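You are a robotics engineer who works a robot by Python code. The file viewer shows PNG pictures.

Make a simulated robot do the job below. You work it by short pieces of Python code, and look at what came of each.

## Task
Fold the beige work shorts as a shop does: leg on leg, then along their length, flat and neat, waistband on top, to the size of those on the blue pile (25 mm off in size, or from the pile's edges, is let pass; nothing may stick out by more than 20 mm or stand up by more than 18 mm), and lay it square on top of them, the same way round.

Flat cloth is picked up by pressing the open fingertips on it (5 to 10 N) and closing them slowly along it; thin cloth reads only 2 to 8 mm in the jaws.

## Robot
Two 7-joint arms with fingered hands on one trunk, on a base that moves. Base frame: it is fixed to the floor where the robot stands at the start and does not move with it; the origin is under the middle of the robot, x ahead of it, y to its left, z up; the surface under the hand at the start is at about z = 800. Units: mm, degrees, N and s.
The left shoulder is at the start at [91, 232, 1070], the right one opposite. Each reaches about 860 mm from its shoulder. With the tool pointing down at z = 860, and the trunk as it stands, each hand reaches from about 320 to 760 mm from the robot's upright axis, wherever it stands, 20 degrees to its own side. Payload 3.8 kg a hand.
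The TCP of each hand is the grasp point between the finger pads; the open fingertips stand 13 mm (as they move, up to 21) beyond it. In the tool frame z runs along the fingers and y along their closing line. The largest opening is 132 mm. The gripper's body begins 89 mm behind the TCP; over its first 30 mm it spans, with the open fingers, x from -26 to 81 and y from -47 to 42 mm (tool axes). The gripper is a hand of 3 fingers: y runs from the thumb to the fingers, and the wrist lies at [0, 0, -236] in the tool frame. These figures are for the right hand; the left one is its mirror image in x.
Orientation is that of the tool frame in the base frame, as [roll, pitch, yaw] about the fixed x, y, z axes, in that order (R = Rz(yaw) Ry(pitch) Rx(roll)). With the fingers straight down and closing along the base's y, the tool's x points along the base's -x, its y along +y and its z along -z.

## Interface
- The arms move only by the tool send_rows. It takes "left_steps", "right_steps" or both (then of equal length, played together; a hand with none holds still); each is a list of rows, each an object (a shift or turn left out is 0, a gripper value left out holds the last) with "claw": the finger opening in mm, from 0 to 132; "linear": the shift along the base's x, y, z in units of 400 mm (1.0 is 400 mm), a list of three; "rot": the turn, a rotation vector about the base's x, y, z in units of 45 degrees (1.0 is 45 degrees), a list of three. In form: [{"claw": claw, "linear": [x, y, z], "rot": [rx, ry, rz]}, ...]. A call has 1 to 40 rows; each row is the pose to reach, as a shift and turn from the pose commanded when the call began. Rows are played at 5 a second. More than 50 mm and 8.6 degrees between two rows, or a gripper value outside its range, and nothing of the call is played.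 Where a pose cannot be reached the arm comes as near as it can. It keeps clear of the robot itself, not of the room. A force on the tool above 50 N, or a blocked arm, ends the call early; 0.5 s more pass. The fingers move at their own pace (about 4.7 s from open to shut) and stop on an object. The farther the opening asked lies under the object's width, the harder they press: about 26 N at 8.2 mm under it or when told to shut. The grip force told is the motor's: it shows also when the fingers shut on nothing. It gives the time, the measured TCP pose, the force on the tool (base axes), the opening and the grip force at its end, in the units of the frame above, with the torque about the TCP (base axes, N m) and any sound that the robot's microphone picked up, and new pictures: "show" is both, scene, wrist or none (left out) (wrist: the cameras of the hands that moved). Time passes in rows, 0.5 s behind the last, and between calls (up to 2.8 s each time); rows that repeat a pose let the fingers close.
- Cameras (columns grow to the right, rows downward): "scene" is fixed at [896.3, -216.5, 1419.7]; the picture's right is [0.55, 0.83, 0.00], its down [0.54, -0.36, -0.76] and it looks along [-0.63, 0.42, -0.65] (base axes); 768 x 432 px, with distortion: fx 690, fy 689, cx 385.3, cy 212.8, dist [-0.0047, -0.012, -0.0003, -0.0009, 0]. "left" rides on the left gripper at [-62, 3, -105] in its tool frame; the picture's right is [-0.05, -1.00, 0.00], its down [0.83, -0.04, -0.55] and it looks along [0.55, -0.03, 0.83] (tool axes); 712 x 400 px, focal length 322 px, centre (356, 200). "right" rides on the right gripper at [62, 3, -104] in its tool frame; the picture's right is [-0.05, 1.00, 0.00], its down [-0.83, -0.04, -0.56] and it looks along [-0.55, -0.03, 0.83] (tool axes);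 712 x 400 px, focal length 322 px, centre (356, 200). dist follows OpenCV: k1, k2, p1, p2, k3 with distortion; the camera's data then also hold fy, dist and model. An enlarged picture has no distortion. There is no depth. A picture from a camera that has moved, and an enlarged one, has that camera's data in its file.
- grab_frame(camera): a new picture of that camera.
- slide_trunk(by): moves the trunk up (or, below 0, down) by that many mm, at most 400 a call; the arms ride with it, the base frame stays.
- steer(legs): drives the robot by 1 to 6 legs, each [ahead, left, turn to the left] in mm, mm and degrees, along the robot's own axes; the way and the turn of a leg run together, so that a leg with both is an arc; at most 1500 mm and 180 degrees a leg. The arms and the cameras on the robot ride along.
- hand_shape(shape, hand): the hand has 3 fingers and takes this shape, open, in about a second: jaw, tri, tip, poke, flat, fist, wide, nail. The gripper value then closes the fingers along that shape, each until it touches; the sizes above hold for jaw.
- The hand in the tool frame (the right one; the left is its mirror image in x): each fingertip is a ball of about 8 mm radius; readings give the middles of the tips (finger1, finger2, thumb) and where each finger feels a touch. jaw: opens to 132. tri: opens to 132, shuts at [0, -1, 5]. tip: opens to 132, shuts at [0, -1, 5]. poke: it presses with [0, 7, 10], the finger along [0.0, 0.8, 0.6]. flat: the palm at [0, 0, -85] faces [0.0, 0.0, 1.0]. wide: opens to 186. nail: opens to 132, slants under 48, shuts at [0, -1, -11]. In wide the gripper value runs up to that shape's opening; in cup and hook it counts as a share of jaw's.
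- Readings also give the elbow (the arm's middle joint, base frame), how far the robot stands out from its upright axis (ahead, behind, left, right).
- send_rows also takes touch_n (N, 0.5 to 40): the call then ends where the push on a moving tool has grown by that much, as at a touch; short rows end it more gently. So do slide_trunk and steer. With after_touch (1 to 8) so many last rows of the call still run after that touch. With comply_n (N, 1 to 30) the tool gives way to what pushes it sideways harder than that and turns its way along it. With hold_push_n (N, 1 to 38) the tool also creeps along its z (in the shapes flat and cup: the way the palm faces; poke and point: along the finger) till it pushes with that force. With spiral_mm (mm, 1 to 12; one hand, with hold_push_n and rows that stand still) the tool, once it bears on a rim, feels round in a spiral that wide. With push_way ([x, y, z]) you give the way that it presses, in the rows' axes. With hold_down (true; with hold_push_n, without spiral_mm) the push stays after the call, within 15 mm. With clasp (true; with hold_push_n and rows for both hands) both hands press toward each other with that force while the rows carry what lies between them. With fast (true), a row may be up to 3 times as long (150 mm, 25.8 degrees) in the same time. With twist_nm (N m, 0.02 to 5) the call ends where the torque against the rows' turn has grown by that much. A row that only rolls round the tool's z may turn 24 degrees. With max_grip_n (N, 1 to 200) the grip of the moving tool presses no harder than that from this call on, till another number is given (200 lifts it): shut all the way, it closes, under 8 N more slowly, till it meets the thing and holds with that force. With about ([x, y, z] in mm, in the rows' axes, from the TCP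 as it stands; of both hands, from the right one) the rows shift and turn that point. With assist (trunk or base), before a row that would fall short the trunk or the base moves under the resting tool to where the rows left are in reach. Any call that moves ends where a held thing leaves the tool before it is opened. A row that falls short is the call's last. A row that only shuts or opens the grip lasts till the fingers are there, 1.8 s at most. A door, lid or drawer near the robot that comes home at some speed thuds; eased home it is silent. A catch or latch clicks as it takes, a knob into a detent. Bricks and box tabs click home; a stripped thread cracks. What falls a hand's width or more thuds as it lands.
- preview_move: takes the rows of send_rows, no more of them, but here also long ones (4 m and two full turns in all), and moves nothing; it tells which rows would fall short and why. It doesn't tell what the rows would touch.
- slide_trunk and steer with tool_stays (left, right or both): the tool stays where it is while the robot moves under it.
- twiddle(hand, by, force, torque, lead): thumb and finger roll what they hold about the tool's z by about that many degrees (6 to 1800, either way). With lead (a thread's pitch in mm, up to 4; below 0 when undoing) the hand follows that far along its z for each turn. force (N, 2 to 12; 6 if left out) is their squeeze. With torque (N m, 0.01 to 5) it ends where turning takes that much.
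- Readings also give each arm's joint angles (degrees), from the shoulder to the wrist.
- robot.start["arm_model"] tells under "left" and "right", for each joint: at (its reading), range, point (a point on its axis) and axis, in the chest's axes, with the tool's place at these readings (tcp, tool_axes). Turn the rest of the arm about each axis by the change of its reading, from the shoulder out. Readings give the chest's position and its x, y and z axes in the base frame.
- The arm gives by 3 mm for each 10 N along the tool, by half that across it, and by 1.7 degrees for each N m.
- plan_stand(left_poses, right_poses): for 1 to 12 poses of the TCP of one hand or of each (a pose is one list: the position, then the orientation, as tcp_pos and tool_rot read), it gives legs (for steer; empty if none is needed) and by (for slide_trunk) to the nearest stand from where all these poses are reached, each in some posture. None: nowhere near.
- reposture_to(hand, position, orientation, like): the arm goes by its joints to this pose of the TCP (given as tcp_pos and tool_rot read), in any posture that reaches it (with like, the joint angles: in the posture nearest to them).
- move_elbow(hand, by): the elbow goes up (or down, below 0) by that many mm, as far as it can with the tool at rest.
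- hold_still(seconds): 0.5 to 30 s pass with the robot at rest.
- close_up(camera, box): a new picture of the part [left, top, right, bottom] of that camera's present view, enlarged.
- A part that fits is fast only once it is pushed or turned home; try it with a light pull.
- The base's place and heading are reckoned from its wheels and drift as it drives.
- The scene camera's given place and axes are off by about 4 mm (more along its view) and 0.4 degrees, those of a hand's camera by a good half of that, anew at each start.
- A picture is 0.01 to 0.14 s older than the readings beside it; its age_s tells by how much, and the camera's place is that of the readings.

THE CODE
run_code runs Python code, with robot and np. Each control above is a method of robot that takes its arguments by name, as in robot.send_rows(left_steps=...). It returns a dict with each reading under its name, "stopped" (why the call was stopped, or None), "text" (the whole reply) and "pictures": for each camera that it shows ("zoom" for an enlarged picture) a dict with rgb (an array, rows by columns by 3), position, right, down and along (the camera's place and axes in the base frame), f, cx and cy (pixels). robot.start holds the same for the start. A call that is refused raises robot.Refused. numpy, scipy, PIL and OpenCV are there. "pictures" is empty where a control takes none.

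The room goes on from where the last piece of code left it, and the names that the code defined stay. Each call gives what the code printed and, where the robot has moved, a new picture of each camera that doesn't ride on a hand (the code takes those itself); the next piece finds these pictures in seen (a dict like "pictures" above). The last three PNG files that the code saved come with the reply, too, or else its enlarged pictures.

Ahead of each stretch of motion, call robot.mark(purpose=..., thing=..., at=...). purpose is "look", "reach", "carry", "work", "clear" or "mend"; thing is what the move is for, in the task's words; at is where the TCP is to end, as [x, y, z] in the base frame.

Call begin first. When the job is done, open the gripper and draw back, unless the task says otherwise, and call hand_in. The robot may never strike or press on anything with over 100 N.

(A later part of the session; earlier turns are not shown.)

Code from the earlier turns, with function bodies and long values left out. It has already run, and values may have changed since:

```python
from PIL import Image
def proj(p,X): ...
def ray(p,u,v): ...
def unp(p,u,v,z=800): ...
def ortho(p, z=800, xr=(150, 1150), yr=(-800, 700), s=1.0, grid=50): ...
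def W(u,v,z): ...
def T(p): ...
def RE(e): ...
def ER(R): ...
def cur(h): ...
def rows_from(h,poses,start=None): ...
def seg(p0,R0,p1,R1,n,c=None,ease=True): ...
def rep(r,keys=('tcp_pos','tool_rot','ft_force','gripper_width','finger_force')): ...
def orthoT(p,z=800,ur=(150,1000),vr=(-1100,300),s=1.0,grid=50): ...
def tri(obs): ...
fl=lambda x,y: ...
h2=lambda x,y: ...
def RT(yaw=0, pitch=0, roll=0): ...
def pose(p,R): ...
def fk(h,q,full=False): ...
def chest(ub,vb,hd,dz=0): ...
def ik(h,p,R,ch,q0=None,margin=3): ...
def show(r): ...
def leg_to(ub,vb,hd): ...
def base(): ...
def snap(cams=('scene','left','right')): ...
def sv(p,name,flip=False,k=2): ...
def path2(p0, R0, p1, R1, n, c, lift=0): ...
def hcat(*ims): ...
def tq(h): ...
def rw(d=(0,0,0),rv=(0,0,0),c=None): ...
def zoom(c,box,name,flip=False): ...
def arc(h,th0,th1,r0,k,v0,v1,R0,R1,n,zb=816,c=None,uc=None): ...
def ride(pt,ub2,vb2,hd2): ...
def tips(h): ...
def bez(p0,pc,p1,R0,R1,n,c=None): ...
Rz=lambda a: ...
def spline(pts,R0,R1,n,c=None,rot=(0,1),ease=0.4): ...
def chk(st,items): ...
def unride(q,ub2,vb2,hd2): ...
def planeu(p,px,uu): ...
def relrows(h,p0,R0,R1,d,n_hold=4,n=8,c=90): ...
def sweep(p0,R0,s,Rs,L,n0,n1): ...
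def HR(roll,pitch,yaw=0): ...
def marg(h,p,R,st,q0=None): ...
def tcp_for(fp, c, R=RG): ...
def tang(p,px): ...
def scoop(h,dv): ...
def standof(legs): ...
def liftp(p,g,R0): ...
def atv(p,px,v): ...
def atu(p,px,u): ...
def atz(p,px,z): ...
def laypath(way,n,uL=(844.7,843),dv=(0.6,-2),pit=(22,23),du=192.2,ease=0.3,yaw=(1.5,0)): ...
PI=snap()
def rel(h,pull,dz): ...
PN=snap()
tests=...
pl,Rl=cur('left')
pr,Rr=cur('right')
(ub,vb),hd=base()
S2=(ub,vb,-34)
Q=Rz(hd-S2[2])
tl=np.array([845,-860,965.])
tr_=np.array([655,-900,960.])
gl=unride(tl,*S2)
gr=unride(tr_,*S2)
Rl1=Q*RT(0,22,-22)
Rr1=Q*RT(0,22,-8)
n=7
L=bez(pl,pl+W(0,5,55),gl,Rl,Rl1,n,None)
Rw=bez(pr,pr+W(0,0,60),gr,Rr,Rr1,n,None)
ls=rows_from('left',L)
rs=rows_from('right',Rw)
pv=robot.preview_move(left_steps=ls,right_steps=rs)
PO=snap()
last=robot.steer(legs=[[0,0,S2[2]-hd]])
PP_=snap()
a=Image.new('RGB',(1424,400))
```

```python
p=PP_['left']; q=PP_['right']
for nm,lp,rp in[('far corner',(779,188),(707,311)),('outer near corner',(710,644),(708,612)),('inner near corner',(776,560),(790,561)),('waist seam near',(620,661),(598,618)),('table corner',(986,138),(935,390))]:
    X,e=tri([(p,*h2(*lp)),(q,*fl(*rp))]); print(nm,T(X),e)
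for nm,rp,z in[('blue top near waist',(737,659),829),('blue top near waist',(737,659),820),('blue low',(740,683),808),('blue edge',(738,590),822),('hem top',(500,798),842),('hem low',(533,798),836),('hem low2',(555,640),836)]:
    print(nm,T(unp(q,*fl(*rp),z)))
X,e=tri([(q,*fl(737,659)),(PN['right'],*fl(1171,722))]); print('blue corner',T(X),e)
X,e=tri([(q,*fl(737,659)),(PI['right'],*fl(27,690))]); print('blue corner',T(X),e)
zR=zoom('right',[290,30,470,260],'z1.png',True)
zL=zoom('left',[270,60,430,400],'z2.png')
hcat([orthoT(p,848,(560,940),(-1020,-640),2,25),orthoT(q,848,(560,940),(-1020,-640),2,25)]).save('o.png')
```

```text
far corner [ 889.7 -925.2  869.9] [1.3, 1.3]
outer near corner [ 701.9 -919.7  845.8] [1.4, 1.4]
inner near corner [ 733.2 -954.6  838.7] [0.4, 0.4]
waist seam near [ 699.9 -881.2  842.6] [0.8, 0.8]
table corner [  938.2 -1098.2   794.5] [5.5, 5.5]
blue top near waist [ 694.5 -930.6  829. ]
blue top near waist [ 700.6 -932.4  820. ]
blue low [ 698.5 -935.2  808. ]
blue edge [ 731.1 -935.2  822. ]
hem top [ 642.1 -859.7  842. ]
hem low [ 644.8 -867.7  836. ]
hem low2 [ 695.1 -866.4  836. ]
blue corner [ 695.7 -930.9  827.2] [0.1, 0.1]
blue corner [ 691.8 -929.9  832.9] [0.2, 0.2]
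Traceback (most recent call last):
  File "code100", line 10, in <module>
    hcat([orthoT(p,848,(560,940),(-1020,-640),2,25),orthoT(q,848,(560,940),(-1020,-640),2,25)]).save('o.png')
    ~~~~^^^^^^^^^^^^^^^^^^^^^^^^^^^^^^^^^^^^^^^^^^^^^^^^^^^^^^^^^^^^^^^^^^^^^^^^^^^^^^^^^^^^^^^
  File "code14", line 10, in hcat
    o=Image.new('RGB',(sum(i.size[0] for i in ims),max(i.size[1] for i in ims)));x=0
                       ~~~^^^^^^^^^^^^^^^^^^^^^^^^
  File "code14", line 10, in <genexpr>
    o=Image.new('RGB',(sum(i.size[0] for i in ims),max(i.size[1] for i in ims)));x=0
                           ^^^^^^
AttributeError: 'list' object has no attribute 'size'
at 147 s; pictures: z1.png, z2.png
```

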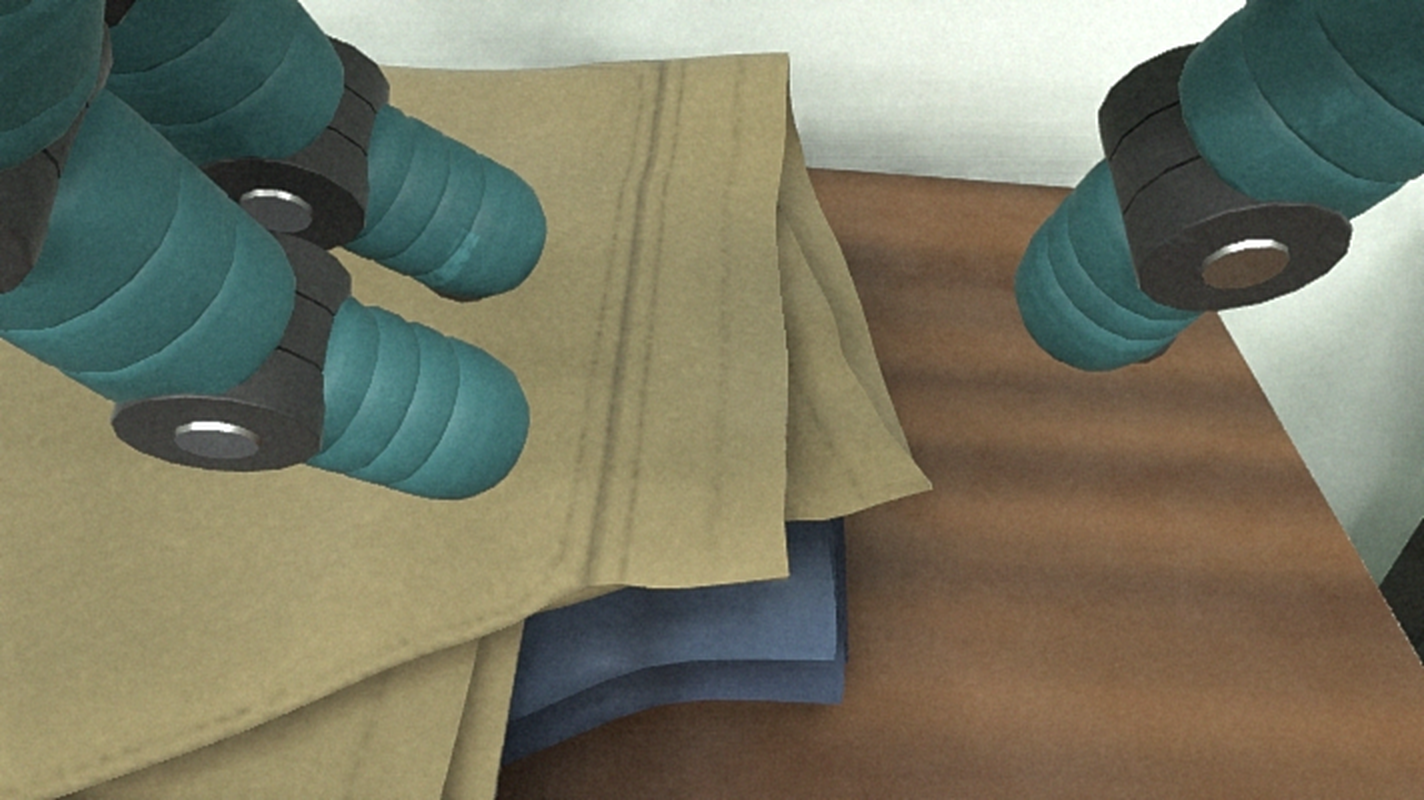

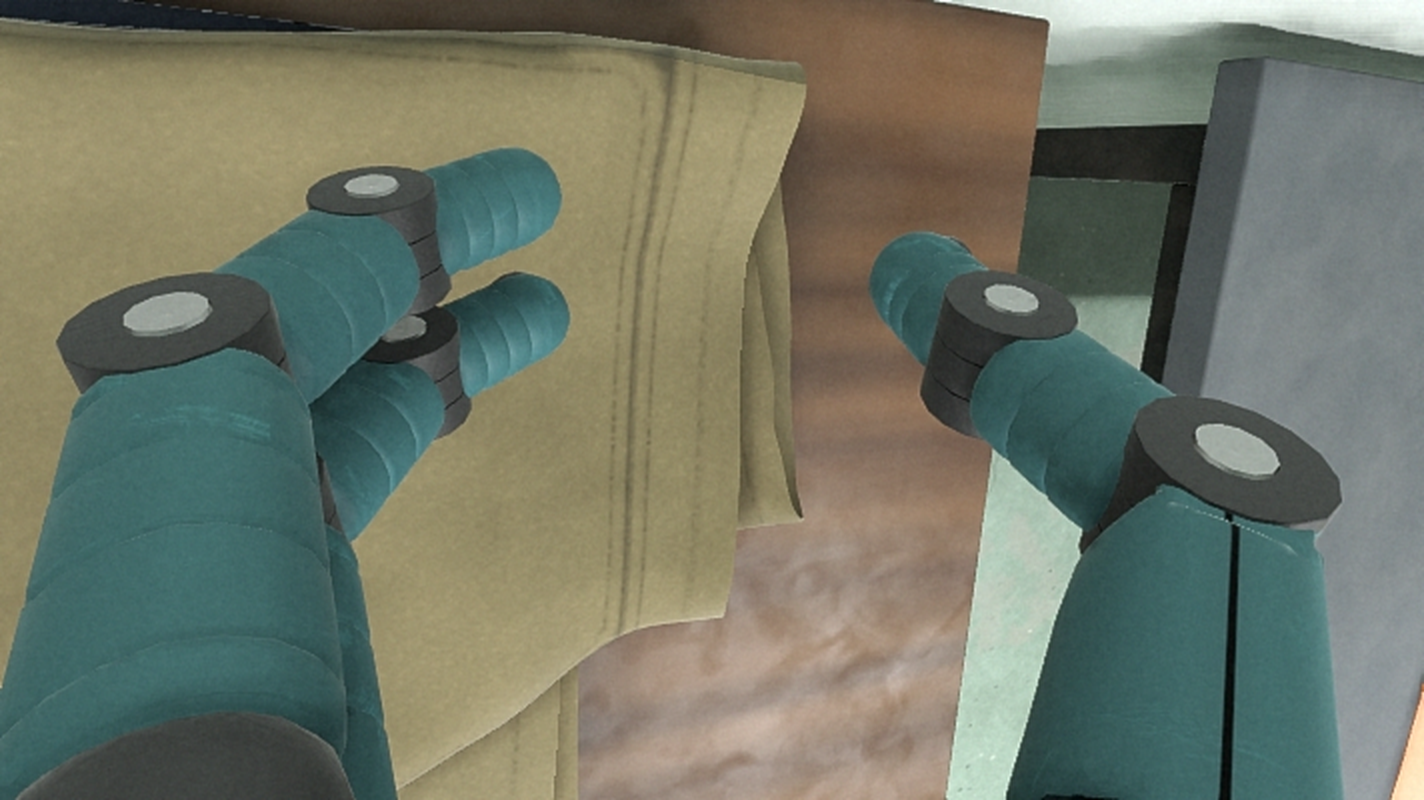

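```python
q=PP_['right']; p=PP_['left']
for px in[(932,487),(860,508),(790,521)]: print('inner side',T(unp(zR,*fl(*px),838)))
for px in[(789,577),(700,585),(600,585),(530,613),(400,652),(200,745)]: print('outer side',T(unp(zR,*fl(*px),845)))
for px in[(788,400),(778,230),(790,90)]: print('outer waist',T(unp(zR,*fl(*px),846)))
for px in[(802,517),(790,350),(780,190)]: print('inner waist',T(unp(zL,*h2(*px),838)))
for px in[(725,615),(740,450),(750,260)]: print('outer waist L',T(unp(zL,*h2(*px),846)))
hcat(orthoT(p,844,(560,940),(-1020,-760),2.5,20),orthoT(q,844,(560,940),(-1020,-760),2.5,20)).save('o.png')
print(last['right_fingertips'],last['left_fingertips'])
```

```text
inner side [ 734.4 -954.5  838. ]
inner side [ 727.1 -936.6  838. ]
inner side [ 722.6 -920.4  838. ]
outer side [ 702.3 -918.4  845. ]
outer side [ 699.6 -900.4  845. ]
outer side [ 698.8 -880.7  845. ]
outer side [ 691.9 -868.2  845. ]
outer side [ 682.9 -846.3  845. ]
outer side [ 664.7 -818.4  845. ]
outer waist [ 752.3 -920.4  846. ]
outer waist [ 822.4 -920.8  846. ]
outer waist [ 909.1 -928.6  846. ]
inner waist [ 733.  -955.7  838. ]
inner waist [ 800.1 -945.4  838. ]
inner waist [ 857.3 -937.1  838. ]
outer waist L [ 702.5 -921.5  846. ]
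outer waist L [ 766.7 -923.8  846. ]
outer waist L [ 834.  -923.4  846. ]
[[11.3, 33.8, 4.5], [-12.2, 32.6, 4.7], [0.2, -34.3, 4.8]] [[-11.8, 33.1, 5.1], [12.2, 32.9, 4.7], [0.4, -35.2, 4.4]]
at 147 s; pictures: o.png
```

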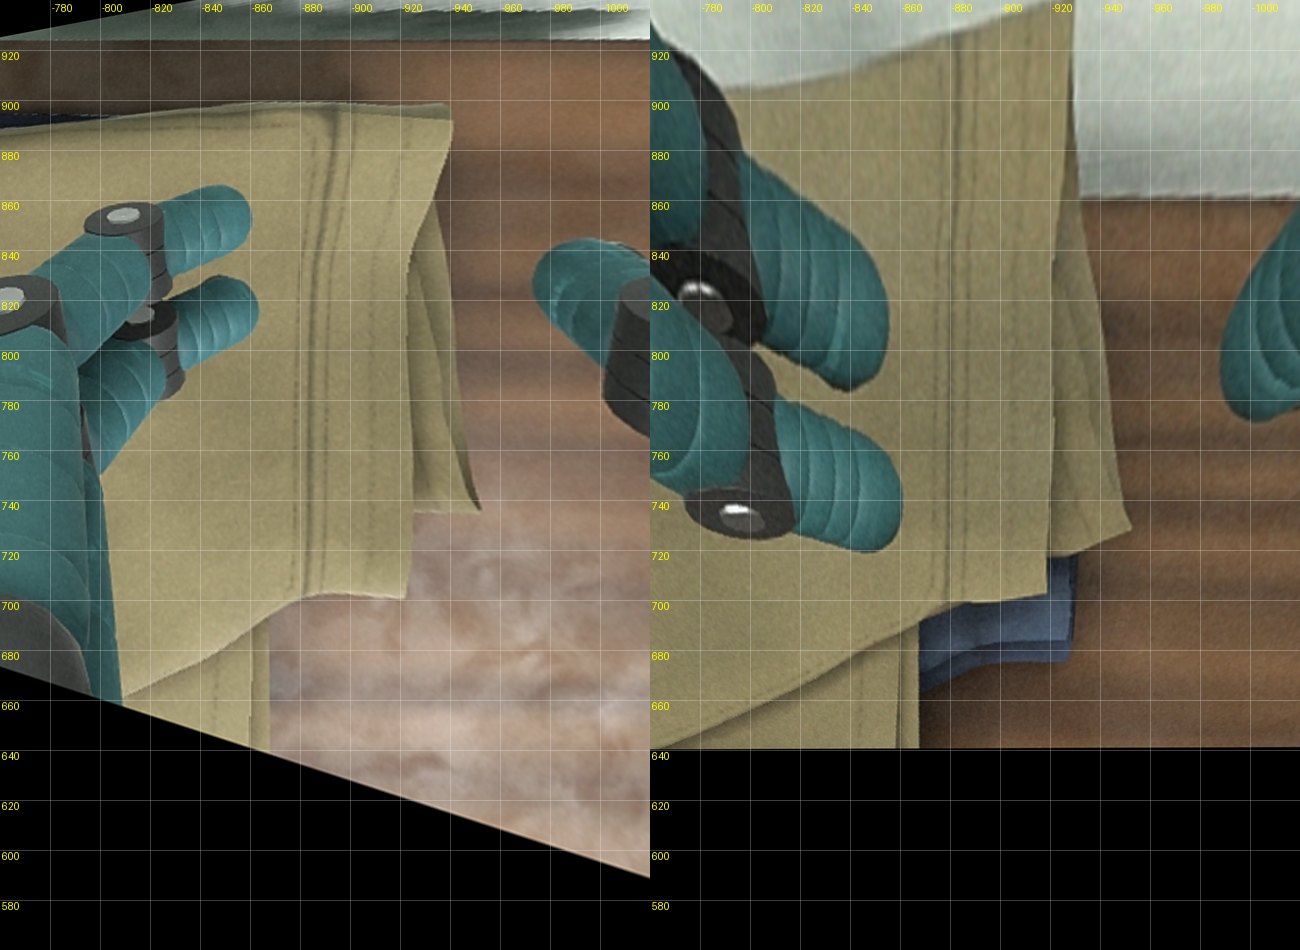

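```python
for px in[(705,311),(640,316),(560,321),(480,320)]: print('ridge',atu(PP_['right'],fl(*px),884))
for px in[(322,180),(335,178),(360,186),(400,198),(520,218),(583,223)]: print('ridge O',atu(PO['right'],(711-px[0],399-px[1]),880))
Rr1=RT(0,25,-5); f1=np.array([11.5,33.8,4.6])
gr=W(707,-897,866)-Rr1.apply(f1)
Rl1=Rz(60)*RT(0,-4,-26)
gl=tcp_for(W(884,-908,895),52,Rl1)
print(T(gl),T(gr),[T(gl+Rl1.apply(t)) for t in last['left_fingertips']],[T(gr+Rr1.apply(t)) for t in last['right_fingertips']])
pl,Rl=cur('left'); pr,Rr=cur('right')
print(np.degrees((Rl1*Rl.inv()).magnitude()))
n=10
L=path2(pl,Rl,gl,Rl1,n,None); Rw=path2(pr,Rr,gr,Rr1,n,None)
low=[(gl+W(0,0,-45),Rl1,None)]; lowr=[(gr+W(10,-26,-21),Rr1,None)]
pv=robot.preview_move(left_steps=rows_from('left',L+low),right_steps=rows_from('right',Rw+lowr)); print(pv['text'][:600])
q_,e,ea=ik('left',gl+W(0,0,-45),Rl1,chest(*base()[0],base()[1]),last['left_joint angles']); print(q_.round(),e)
```

```text
ridge [ 884. -922.  872.]
ridge [ 884. -886.  865.]
ridge [ 884. -842.  858.]
ridge [ 884. -798.  854.]
ridge O [ 880. -673.  856.]
ridge O [ 880. -686.  862.]
ridge O [ 880. -714.  859.]
ridge O [ 880. -756.  856.]
ridge O [ 880. -873.  864.]
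ridge O [ 880. -926.  874.]
[ 908.7 -921.9  914.4] [ 715.5 -929.9  877.9] [array([ 890.9, -898.4,  894.6]), array([ 878.3, -918.8,  896.5]), array([ 937.4, -939.3,  925.9])] [array([ 707.1, -897. ,  866.2]), array([ 728.5, -897.3,  876. ]), array([ 717.3, -964.4,  876.5])]
54.480736490060515
left hand would fall short: row 8, 9, 10, 11 (row 8: the arm is stretched; short by 5.0 mm and 2.0 degrees; the last pose is in reach with the trunk moved by -100.0 mm; with assist the robot looks for a place from which the rows are in reach)
left fingertips at the last pose, as now bent (base frame): [[1157.0, -513.0, 850.0], [1152.0, -537.0, 851.0], [1214.0, -534.0, 881.0]]
right fingertips at the last pose, as now bent (base frame): [[1003.0, -599.0, 844.0], [1024.0, -592.0, 854.0], [1038.0, -659.0, 856.0]]
[118.  34. -87.  11. -77.  63.   5.] 3.3339312811356883
at 147 s; pictures: scene
```

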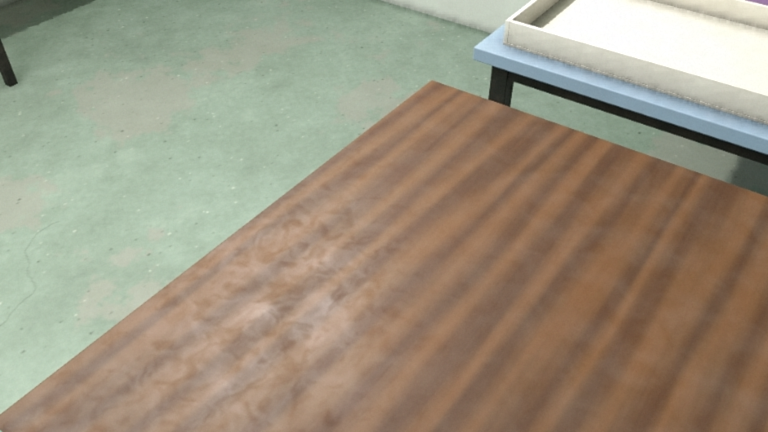

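```python
Rl1=Rz(58)*RT(0,-3,-34)
gl=tcp_for(W(884,-908,897),14,Rl1)
n=10
L=path2(pl,Rl,gl,Rl1,n,14); Rw=path2(pr,Rr,gr,Rr1,n,None)
low=[(gl+W(5,-5,-48),Rl1,None)]
pv=robot.preview_move(left_steps=rows_from('left',L+low),right_steps=rows_from('right',Rw+lowr)); print(pv['text'][:300])
q_,e,ea=ik('left',gl+W(5,-5,-48),Rl1,chest(*base()[0],base()[1]),last['left_joint angles']); print(q_.round(),e)
if 'every row is in reach' in pv['text']:
    robot.mark(purpose="reach",thing="waistband of the beige work shorts",at=gr.round().tolist())
    last=robot.send_rows(left_steps=rows_from('left',L),right_steps=rows_from('right',Rw)); rep(last)
    print([T(t) for t in tips('left')],[T(t) for t in tips('right')])
    PQ=snap(); sv(PQ['left'],'l.png',False); sv(PQ['right'],'r.png',True)
```

```text
every row is in reach
left fingertips at the last pose, as now bent (base frame): [[1148.0, -513.0, 838.0], [1143.0, -537.0, 839.0], [1200.0, -535.0, 878.0]]
right fingertips at the last pose, as now bent (base frame): [[1003.0, -599.0, 844.0], [1024.0, -592.0, 854.0], [1038.0, -659.0, 856.0]]
[116.  51. -90.  48. -89.  51.  28.] 0.000839970145034238
t 149.1 stopped None
left uvz [ 892.2 -913.1  909.6] tcp_pos=[1162.9, -526.6, 909.6] tool_rot=[-145.9, -2.6, -102.4] ft_force=[-0.4, 0.2, 0.1] gripper_width=13.2 finger_force=0.2
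right uvz [ 715.2 -930.6  878.1] tcp_pos=[1004.4, -607.2, 878.1] tool_rot=[-174.4, 24.7, -156.3] ft_force=[0.2, -0.1, 0.1] gripper_width=51.1 finger_force=0.1
[array([ 891. , -898.7,  896. ]), array([ 876.8, -918.4,  896.9]), array([ 905.4, -921.7,  915. ])] [array([ 706.8, -897.7,  866.3]), array([ 728.2, -898. ,  876.1]), array([ 717.1, -965.1,  876.7])]
at 149 s; pictures: scene, l.png, r.png
```

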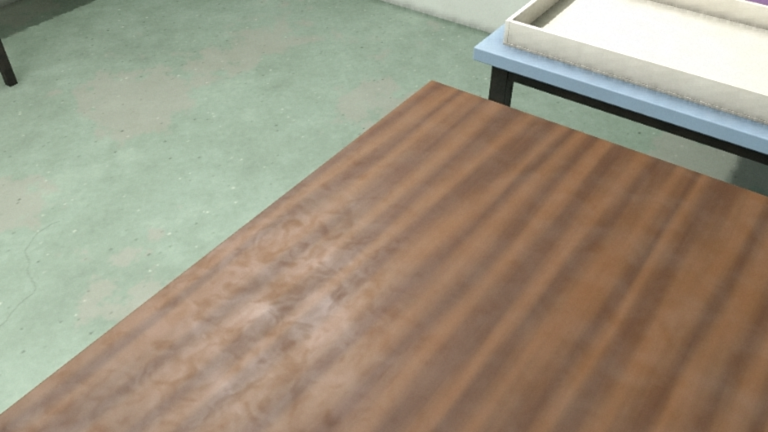

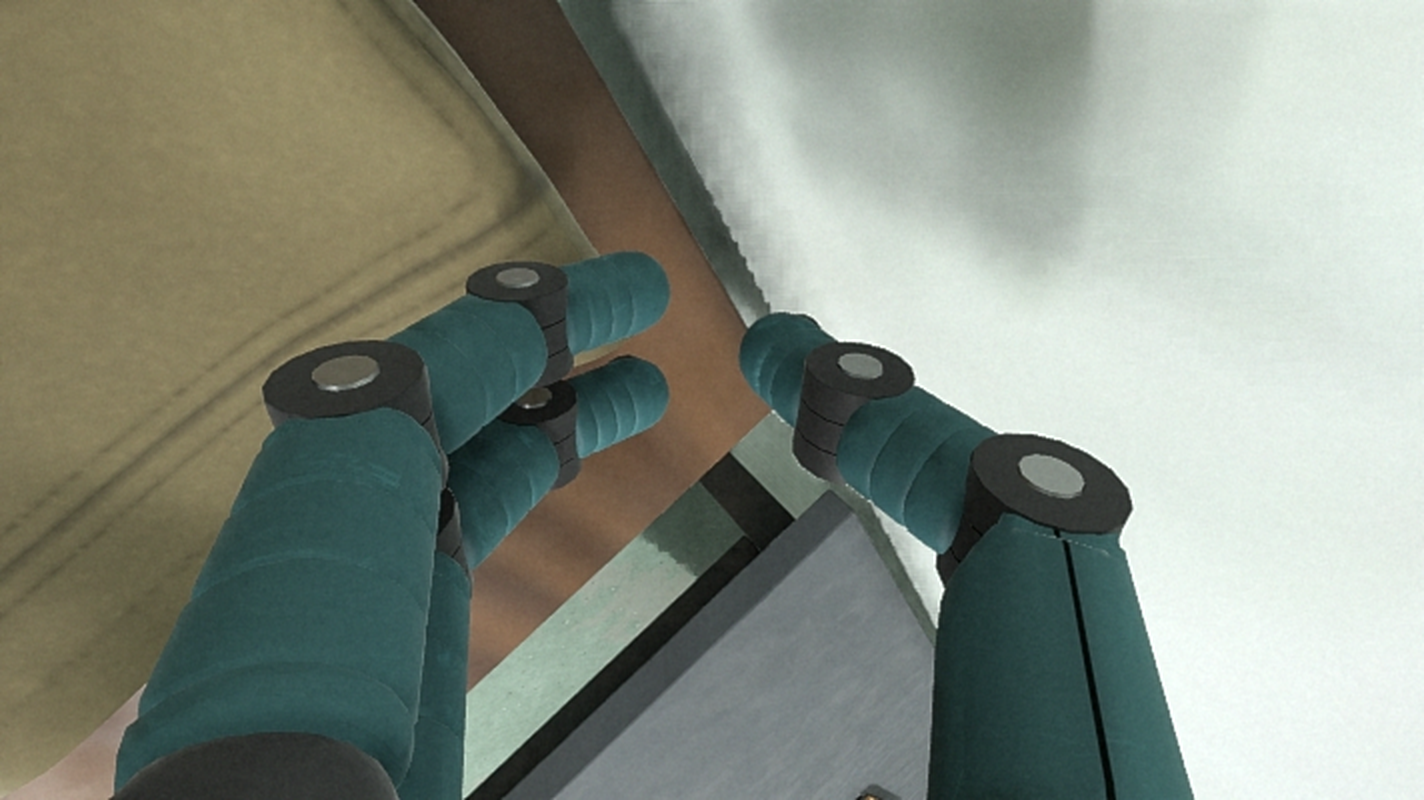

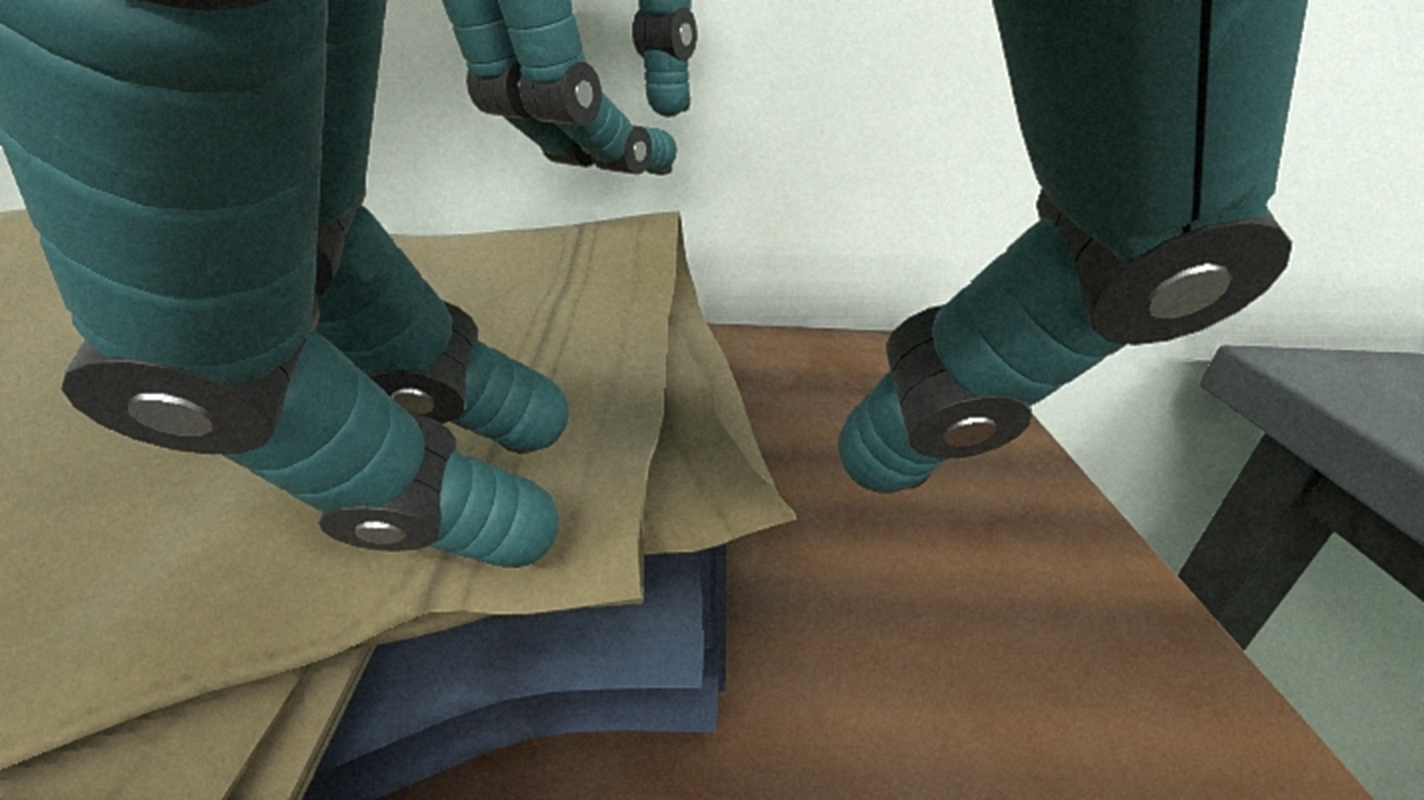

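```python
q=PQ['right']; q0=PP_['right']
for nm,a,b in[('outer corner',(642,600),(708,612)),('inner corner',(796,518),(790,561)),('seam',(432,611),(598,618)),('blue top',(702,686),(737,659)),('blue low',(716,731),(740,683)),('far corner',(679,212),(707,311))]:
    X,e=tri([(q,*fl(*a)),(q0,*fl(*b))]); print(nm,T(X),e)
for px in[(720,546),(645,554),(490,617),(378,644)]: print('inner side',[T(unp(q,*fl(*px),z)).tolist() for z in(835,838)])
zR=zoom('right',[290,30,560,180],'z1.png',True)
```

```text
outer corner [ 698.6 -918.   850.5] [0.8, 0.8]
inner corner [ 720.7 -950.1  852.5] [0.7, 0.7]
seam [ 694.7 -880.9  851.1] [1.1, 1.1]
blue top [ 695.  -930.6  829.7] [0.8, 0.8]
blue low [ 700.  -935.5  806.6] [0.5, 0.5]
far corner [ 880.9 -923.9  873.9] [0.8, 0.8]
inner side [[730.1, -935.9, 835.0], [727.0, -935.5, 838.0]]
inner side [[727.0, -917.8, 835.0], [724.0, -917.9, 838.0]]
inner side [[708.2, -886.4, 835.0], [705.7, -887.3, 838.0]]
inner side [[701.4, -866.3, 835.0], [699.1, -867.8, 838.0]]
at 149 s; pictures: z1.png
```

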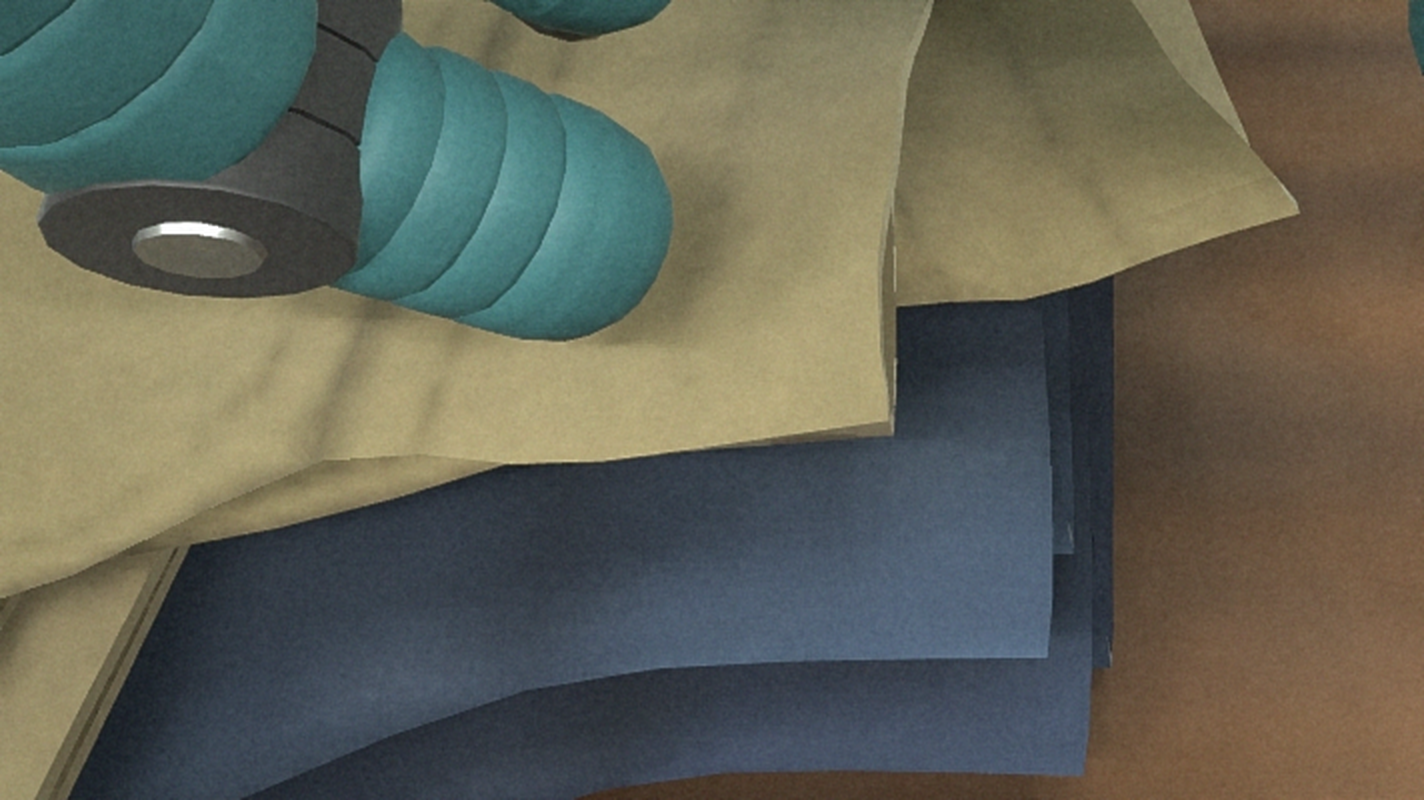

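```python
pr,Rr=cur('right'); t=tips('right')[0]
d=W(704,-901,838)-t
Rw=[(pr+W(*(T(d)*[1,1,0]))*min(1,k*2.5)+np.array([0,0,d[2]*k]),Rr,None) for k in(0.2,0.4,0.6,0.8,1.0)]
robot.mark(purpose="mend",thing="upper half of the waistband",at=Rw[-1][0].round().tolist())
last=robot.send_rows(right_steps=rows_from('right',Rw),touch_n=2.5); rep(last)
print([T(t) for t in tips('right')],last.get('right_touch'))
PR=snap(); sv(PR['right'],'r.png',True)
```

```text
t 150.8 stopped stopped in row 5 (right hand): the force on the tool changed by as much as was asked; the commanded pose now lies on the row's line, as far along as the tool got
left uvz [ 892.  -913.   909.6] tcp_pos=[1162.7, -526.6, 909.6] tool_rot=[-145.9, -2.5, -102.5] ft_force=[-0.5, 0.2, 0.2] gripper_width=13.2 finger_force=0.2
right uvz [ 713.  -933.2  858. ] tcp_pos=[1003.3, -610.5, 858.0] tool_rot=[-174.5, 24.7, -156.3] ft_force=[0.4, 0.1, 0.9] gripper_width=51.4 finger_force=0.0
[array([ 704.6, -900.4,  846.3]), array([ 726. , -900.7,  856. ]), array([ 714.9, -967.8,  856.6])] None
at 151 s; pictures: scene, r.png
```

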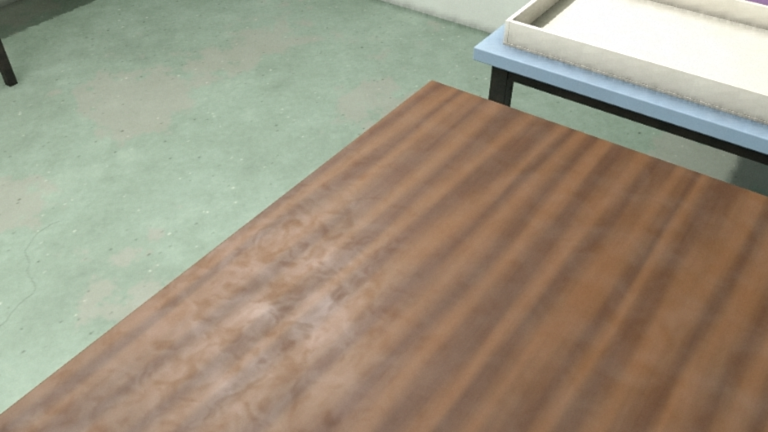

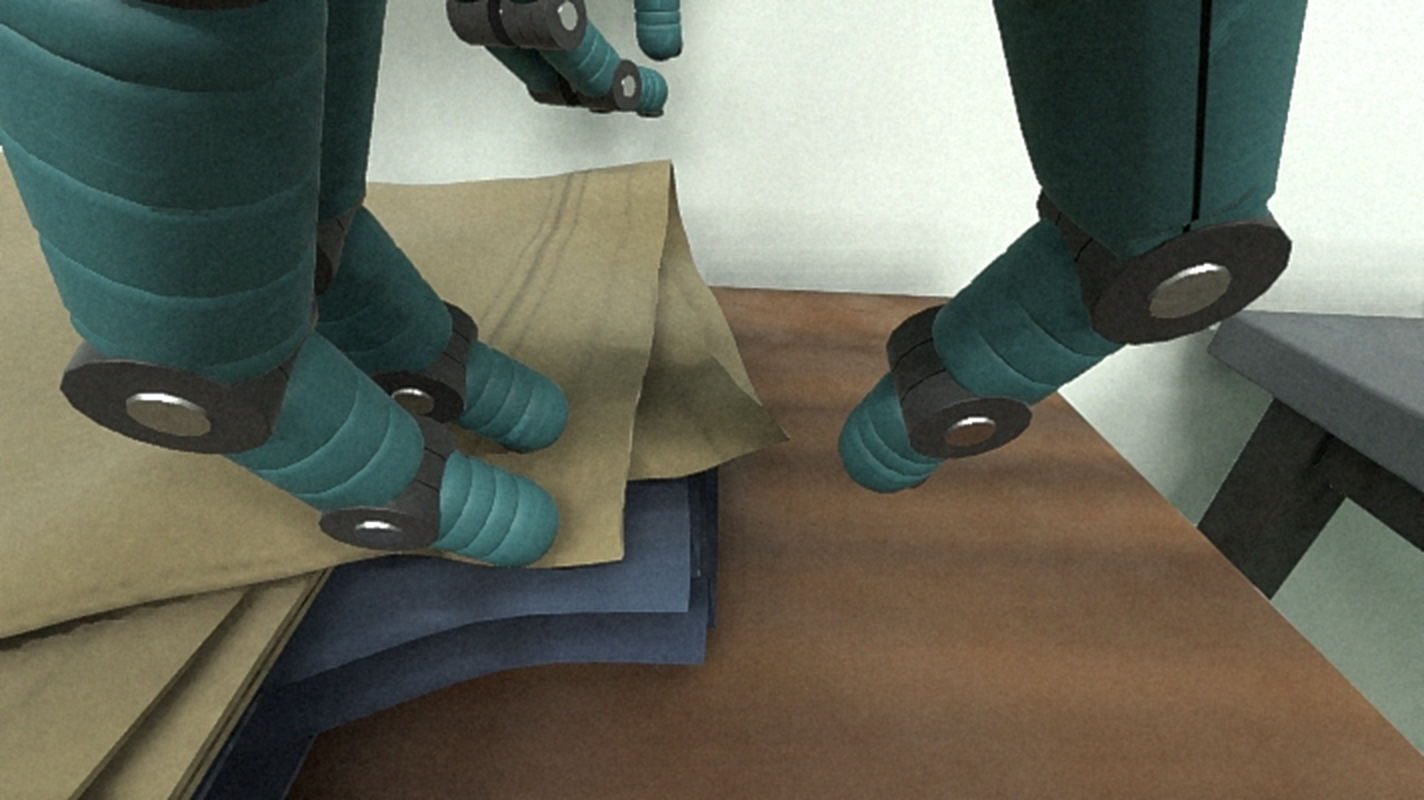

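```python
rs=[rw((0,0,-1.0)),rw((1,-2.5,-1.3)),rw((2.3,-6,-1.3)),rw((3.7,-9.5,-1.3)),rw((5,-13,-1.3))]
robot.mark(purpose="mend",thing="upper half of the waistband",at=(cur('right')[0]+W(10,-26,-1)).round().tolist())
last=robot.send_rows(right_steps=rs); rep(last)
print([T(t) for t in tips('right')],last.get('right_touch'))
PS=snap(); sv(PS['right'],'r.png',True); sv(PS['left'],'l.png',False)
```

```text
t 152.3 stopped None
left uvz [ 891.8 -912.8  909.8] tcp_pos=[1162.5, -526.5, 909.8] tool_rot=[-145.9, -2.5, -102.5] ft_force=[-0.5, 0.3, 0.1] gripper_width=13.2 finger_force=0.1
right uvz [ 717.3 -944.4  858.1] tcp_pos=[1011.3, -619.3, 858.1] tool_rot=[-174.9, 24.7, -156.3] ft_force=[-1.4, 2.0, 3.9] gripper_width=52.8 finger_force=0.0
[array([ 708.9, -907.8,  846.3]), array([ 730.2, -910.3,  855.6]), array([ 719.2, -978.9,  856.4])] [[16.2, 38.1, 14.7], None, None]
at 152 s; pictures: scene, r.png, l.png
```

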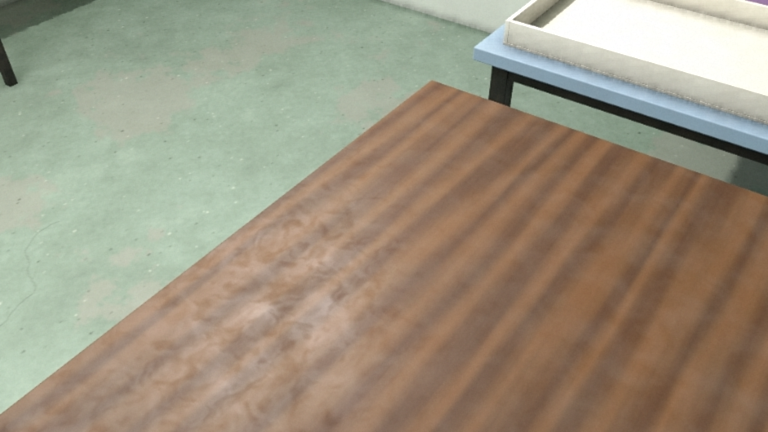

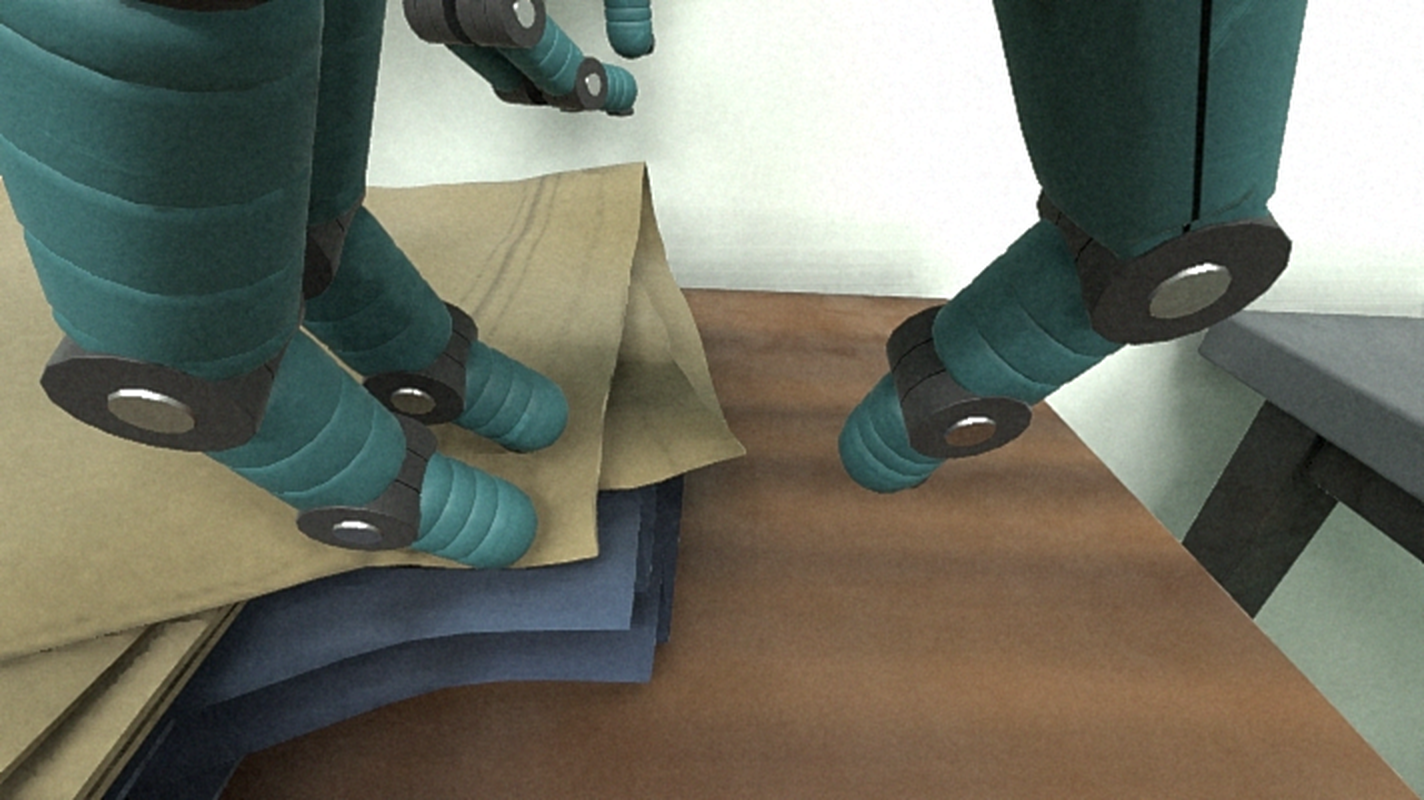

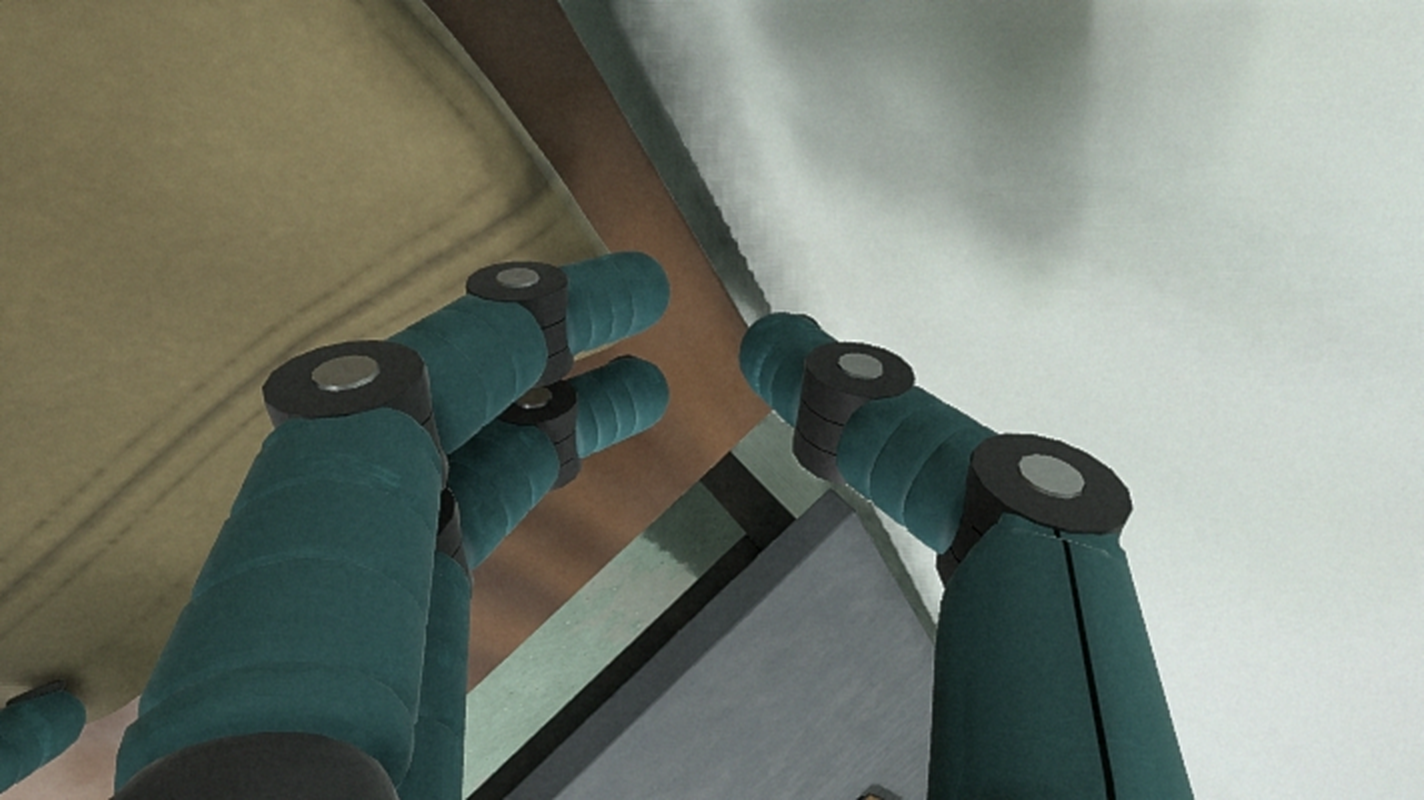

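```python
for nm,PX,o,i in[('R',PR,(623,560),(789,438)),('S',PS,(597,555),(745,455))]:
    print(nm,T(unp(PX['right'],*fl(*o),842)),T(unp(PX['right'],*fl(*i),851)))
```

```text
R [ 696.2 -917.7  842. ] [ 722.8 -950.5  851. ]
S [ 701.7 -923.7  842. ] [ 720.6 -951.2  851. ]
at 152 s; pictures: none, as the robot has not moved
```

```python
rs=[rw((1,-3,0.2)),rw((2.2,-7,0.3)),rw((3.4,-11.5,0.3)),rw((4.4,-16,0.3)),rw((5,-19,0.3))]
last=robot.send_rows(right_steps=rs); rep(last)
print([T(t) for t in tips('right')],last.get('right_touch'))
PT=snap(); sv(PT['right'],'r.png',True); sv(PT['left'],'l.png',False)
```

```text
t 153.8 stopped None
left uvz [ 892.  -913.1  909.8] tcp_pos=[1162.8, -526.7, 909.8] tool_rot=[-145.9, -2.5, -102.5] ft_force=[-0.5, 0.3, 0.1] gripper_width=13.2 finger_force=0.0
right uvz [ 722.9 -965.   856.3] tcp_pos=[1024.1, -636.5, 856.3] tool_rot=[-174.6, 24.7, -156.4] ft_force=[-0.1, 0.0, 0.3] gripper_width=50.6 finger_force=0.1
[array([ 714. , -933.5,  843.3]), array([ 736. , -931. ,  853.6]), array([ 724.8, -999.6,  854.8])] None
at 154 s; pictures: scene, r.png, l.png
```

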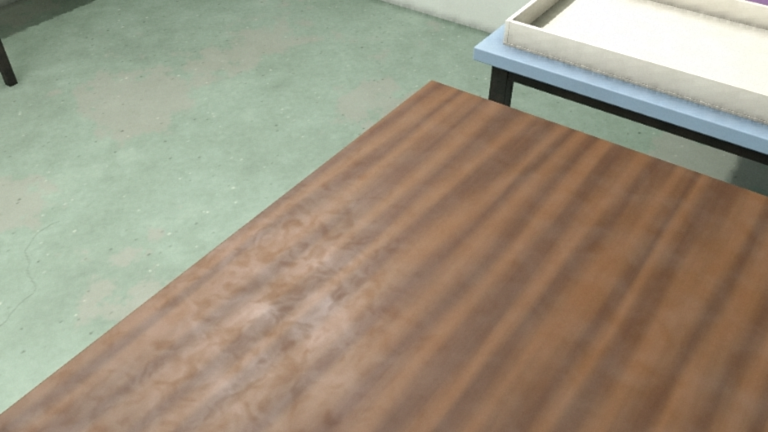

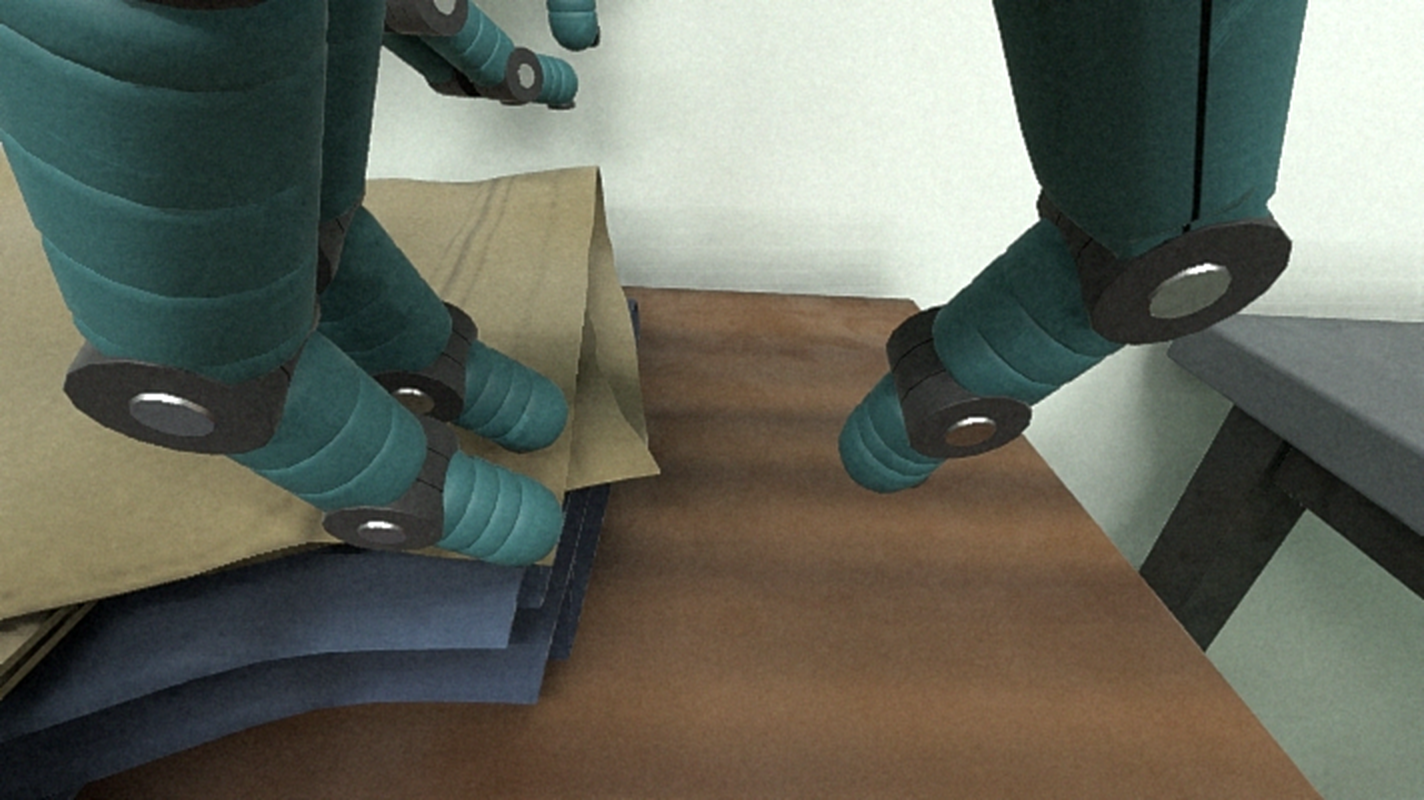

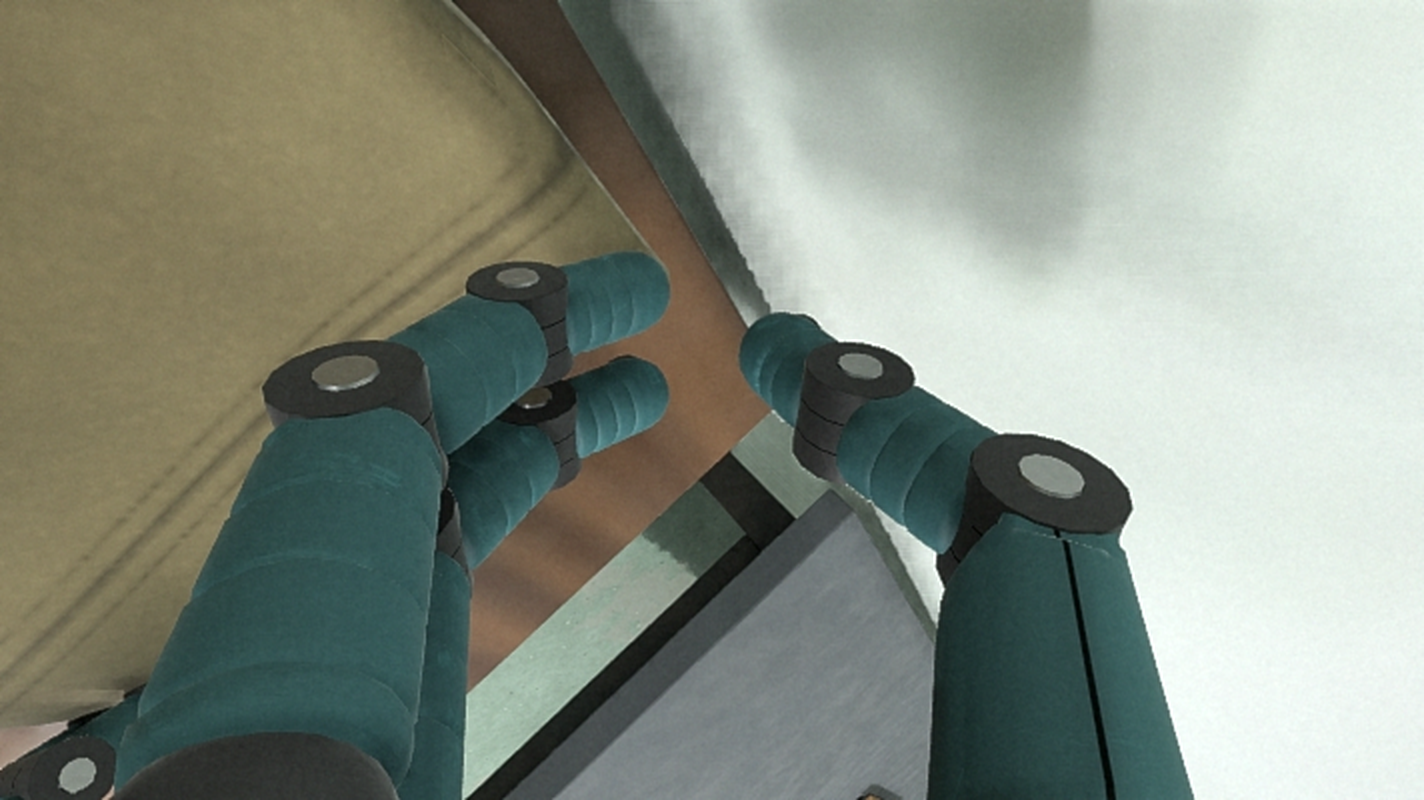

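```python
q=PT['right']
print([T(unp(q,*fl(553,565),z)) for z in(832,836,840)],[T(unp(q,*fl(660,473),z)) for z in(843,847,851)])
X,e=tri([(q,*fl(660,473)),(PS['right'],*fl(745,455))]); print(T(X),e)
print('far corner',atu(q,fl(598,168),893), [T(unp(PT['left'],*h2(*px),855)) for px in[(455,5),(540,100),(600,190),(650,250)]],[T(unp(PQ['left'],*h2(*px),855)) for px in[(415,5),(500,105),(560,190),(598,250)]])
zR=zoom('right',[330,40,530,330],'z1.png',True)
```

```text
[array([ 713.1, -935.2,  832. ]), array([ 709.2, -936.1,  836. ]), array([ 705.3, -937. ,  840. ])] [array([ 728.4, -955.2,  843. ]), array([ 723.2, -955.2,  847. ]), array([ 718.1, -955.2,  851. ])]
[ 741.8 -954.8  834. ] [1.2, 1.2]
far corner [ 893. -926.  868.] [array([ 901.7, -856.4,  855. ]), array([ 904.7, -878. ,  855. ]), array([ 904.4, -901.7,  855. ]), array([ 906.3, -923.4,  855. ])] [array([ 895.8, -852.7,  855. ]), array([ 897.4, -873.8,  855. ]), array([ 896.8, -895.3,  855. ]), array([ 895.5, -913.2,  855. ])]
at 154 s; pictures: z1.png
```

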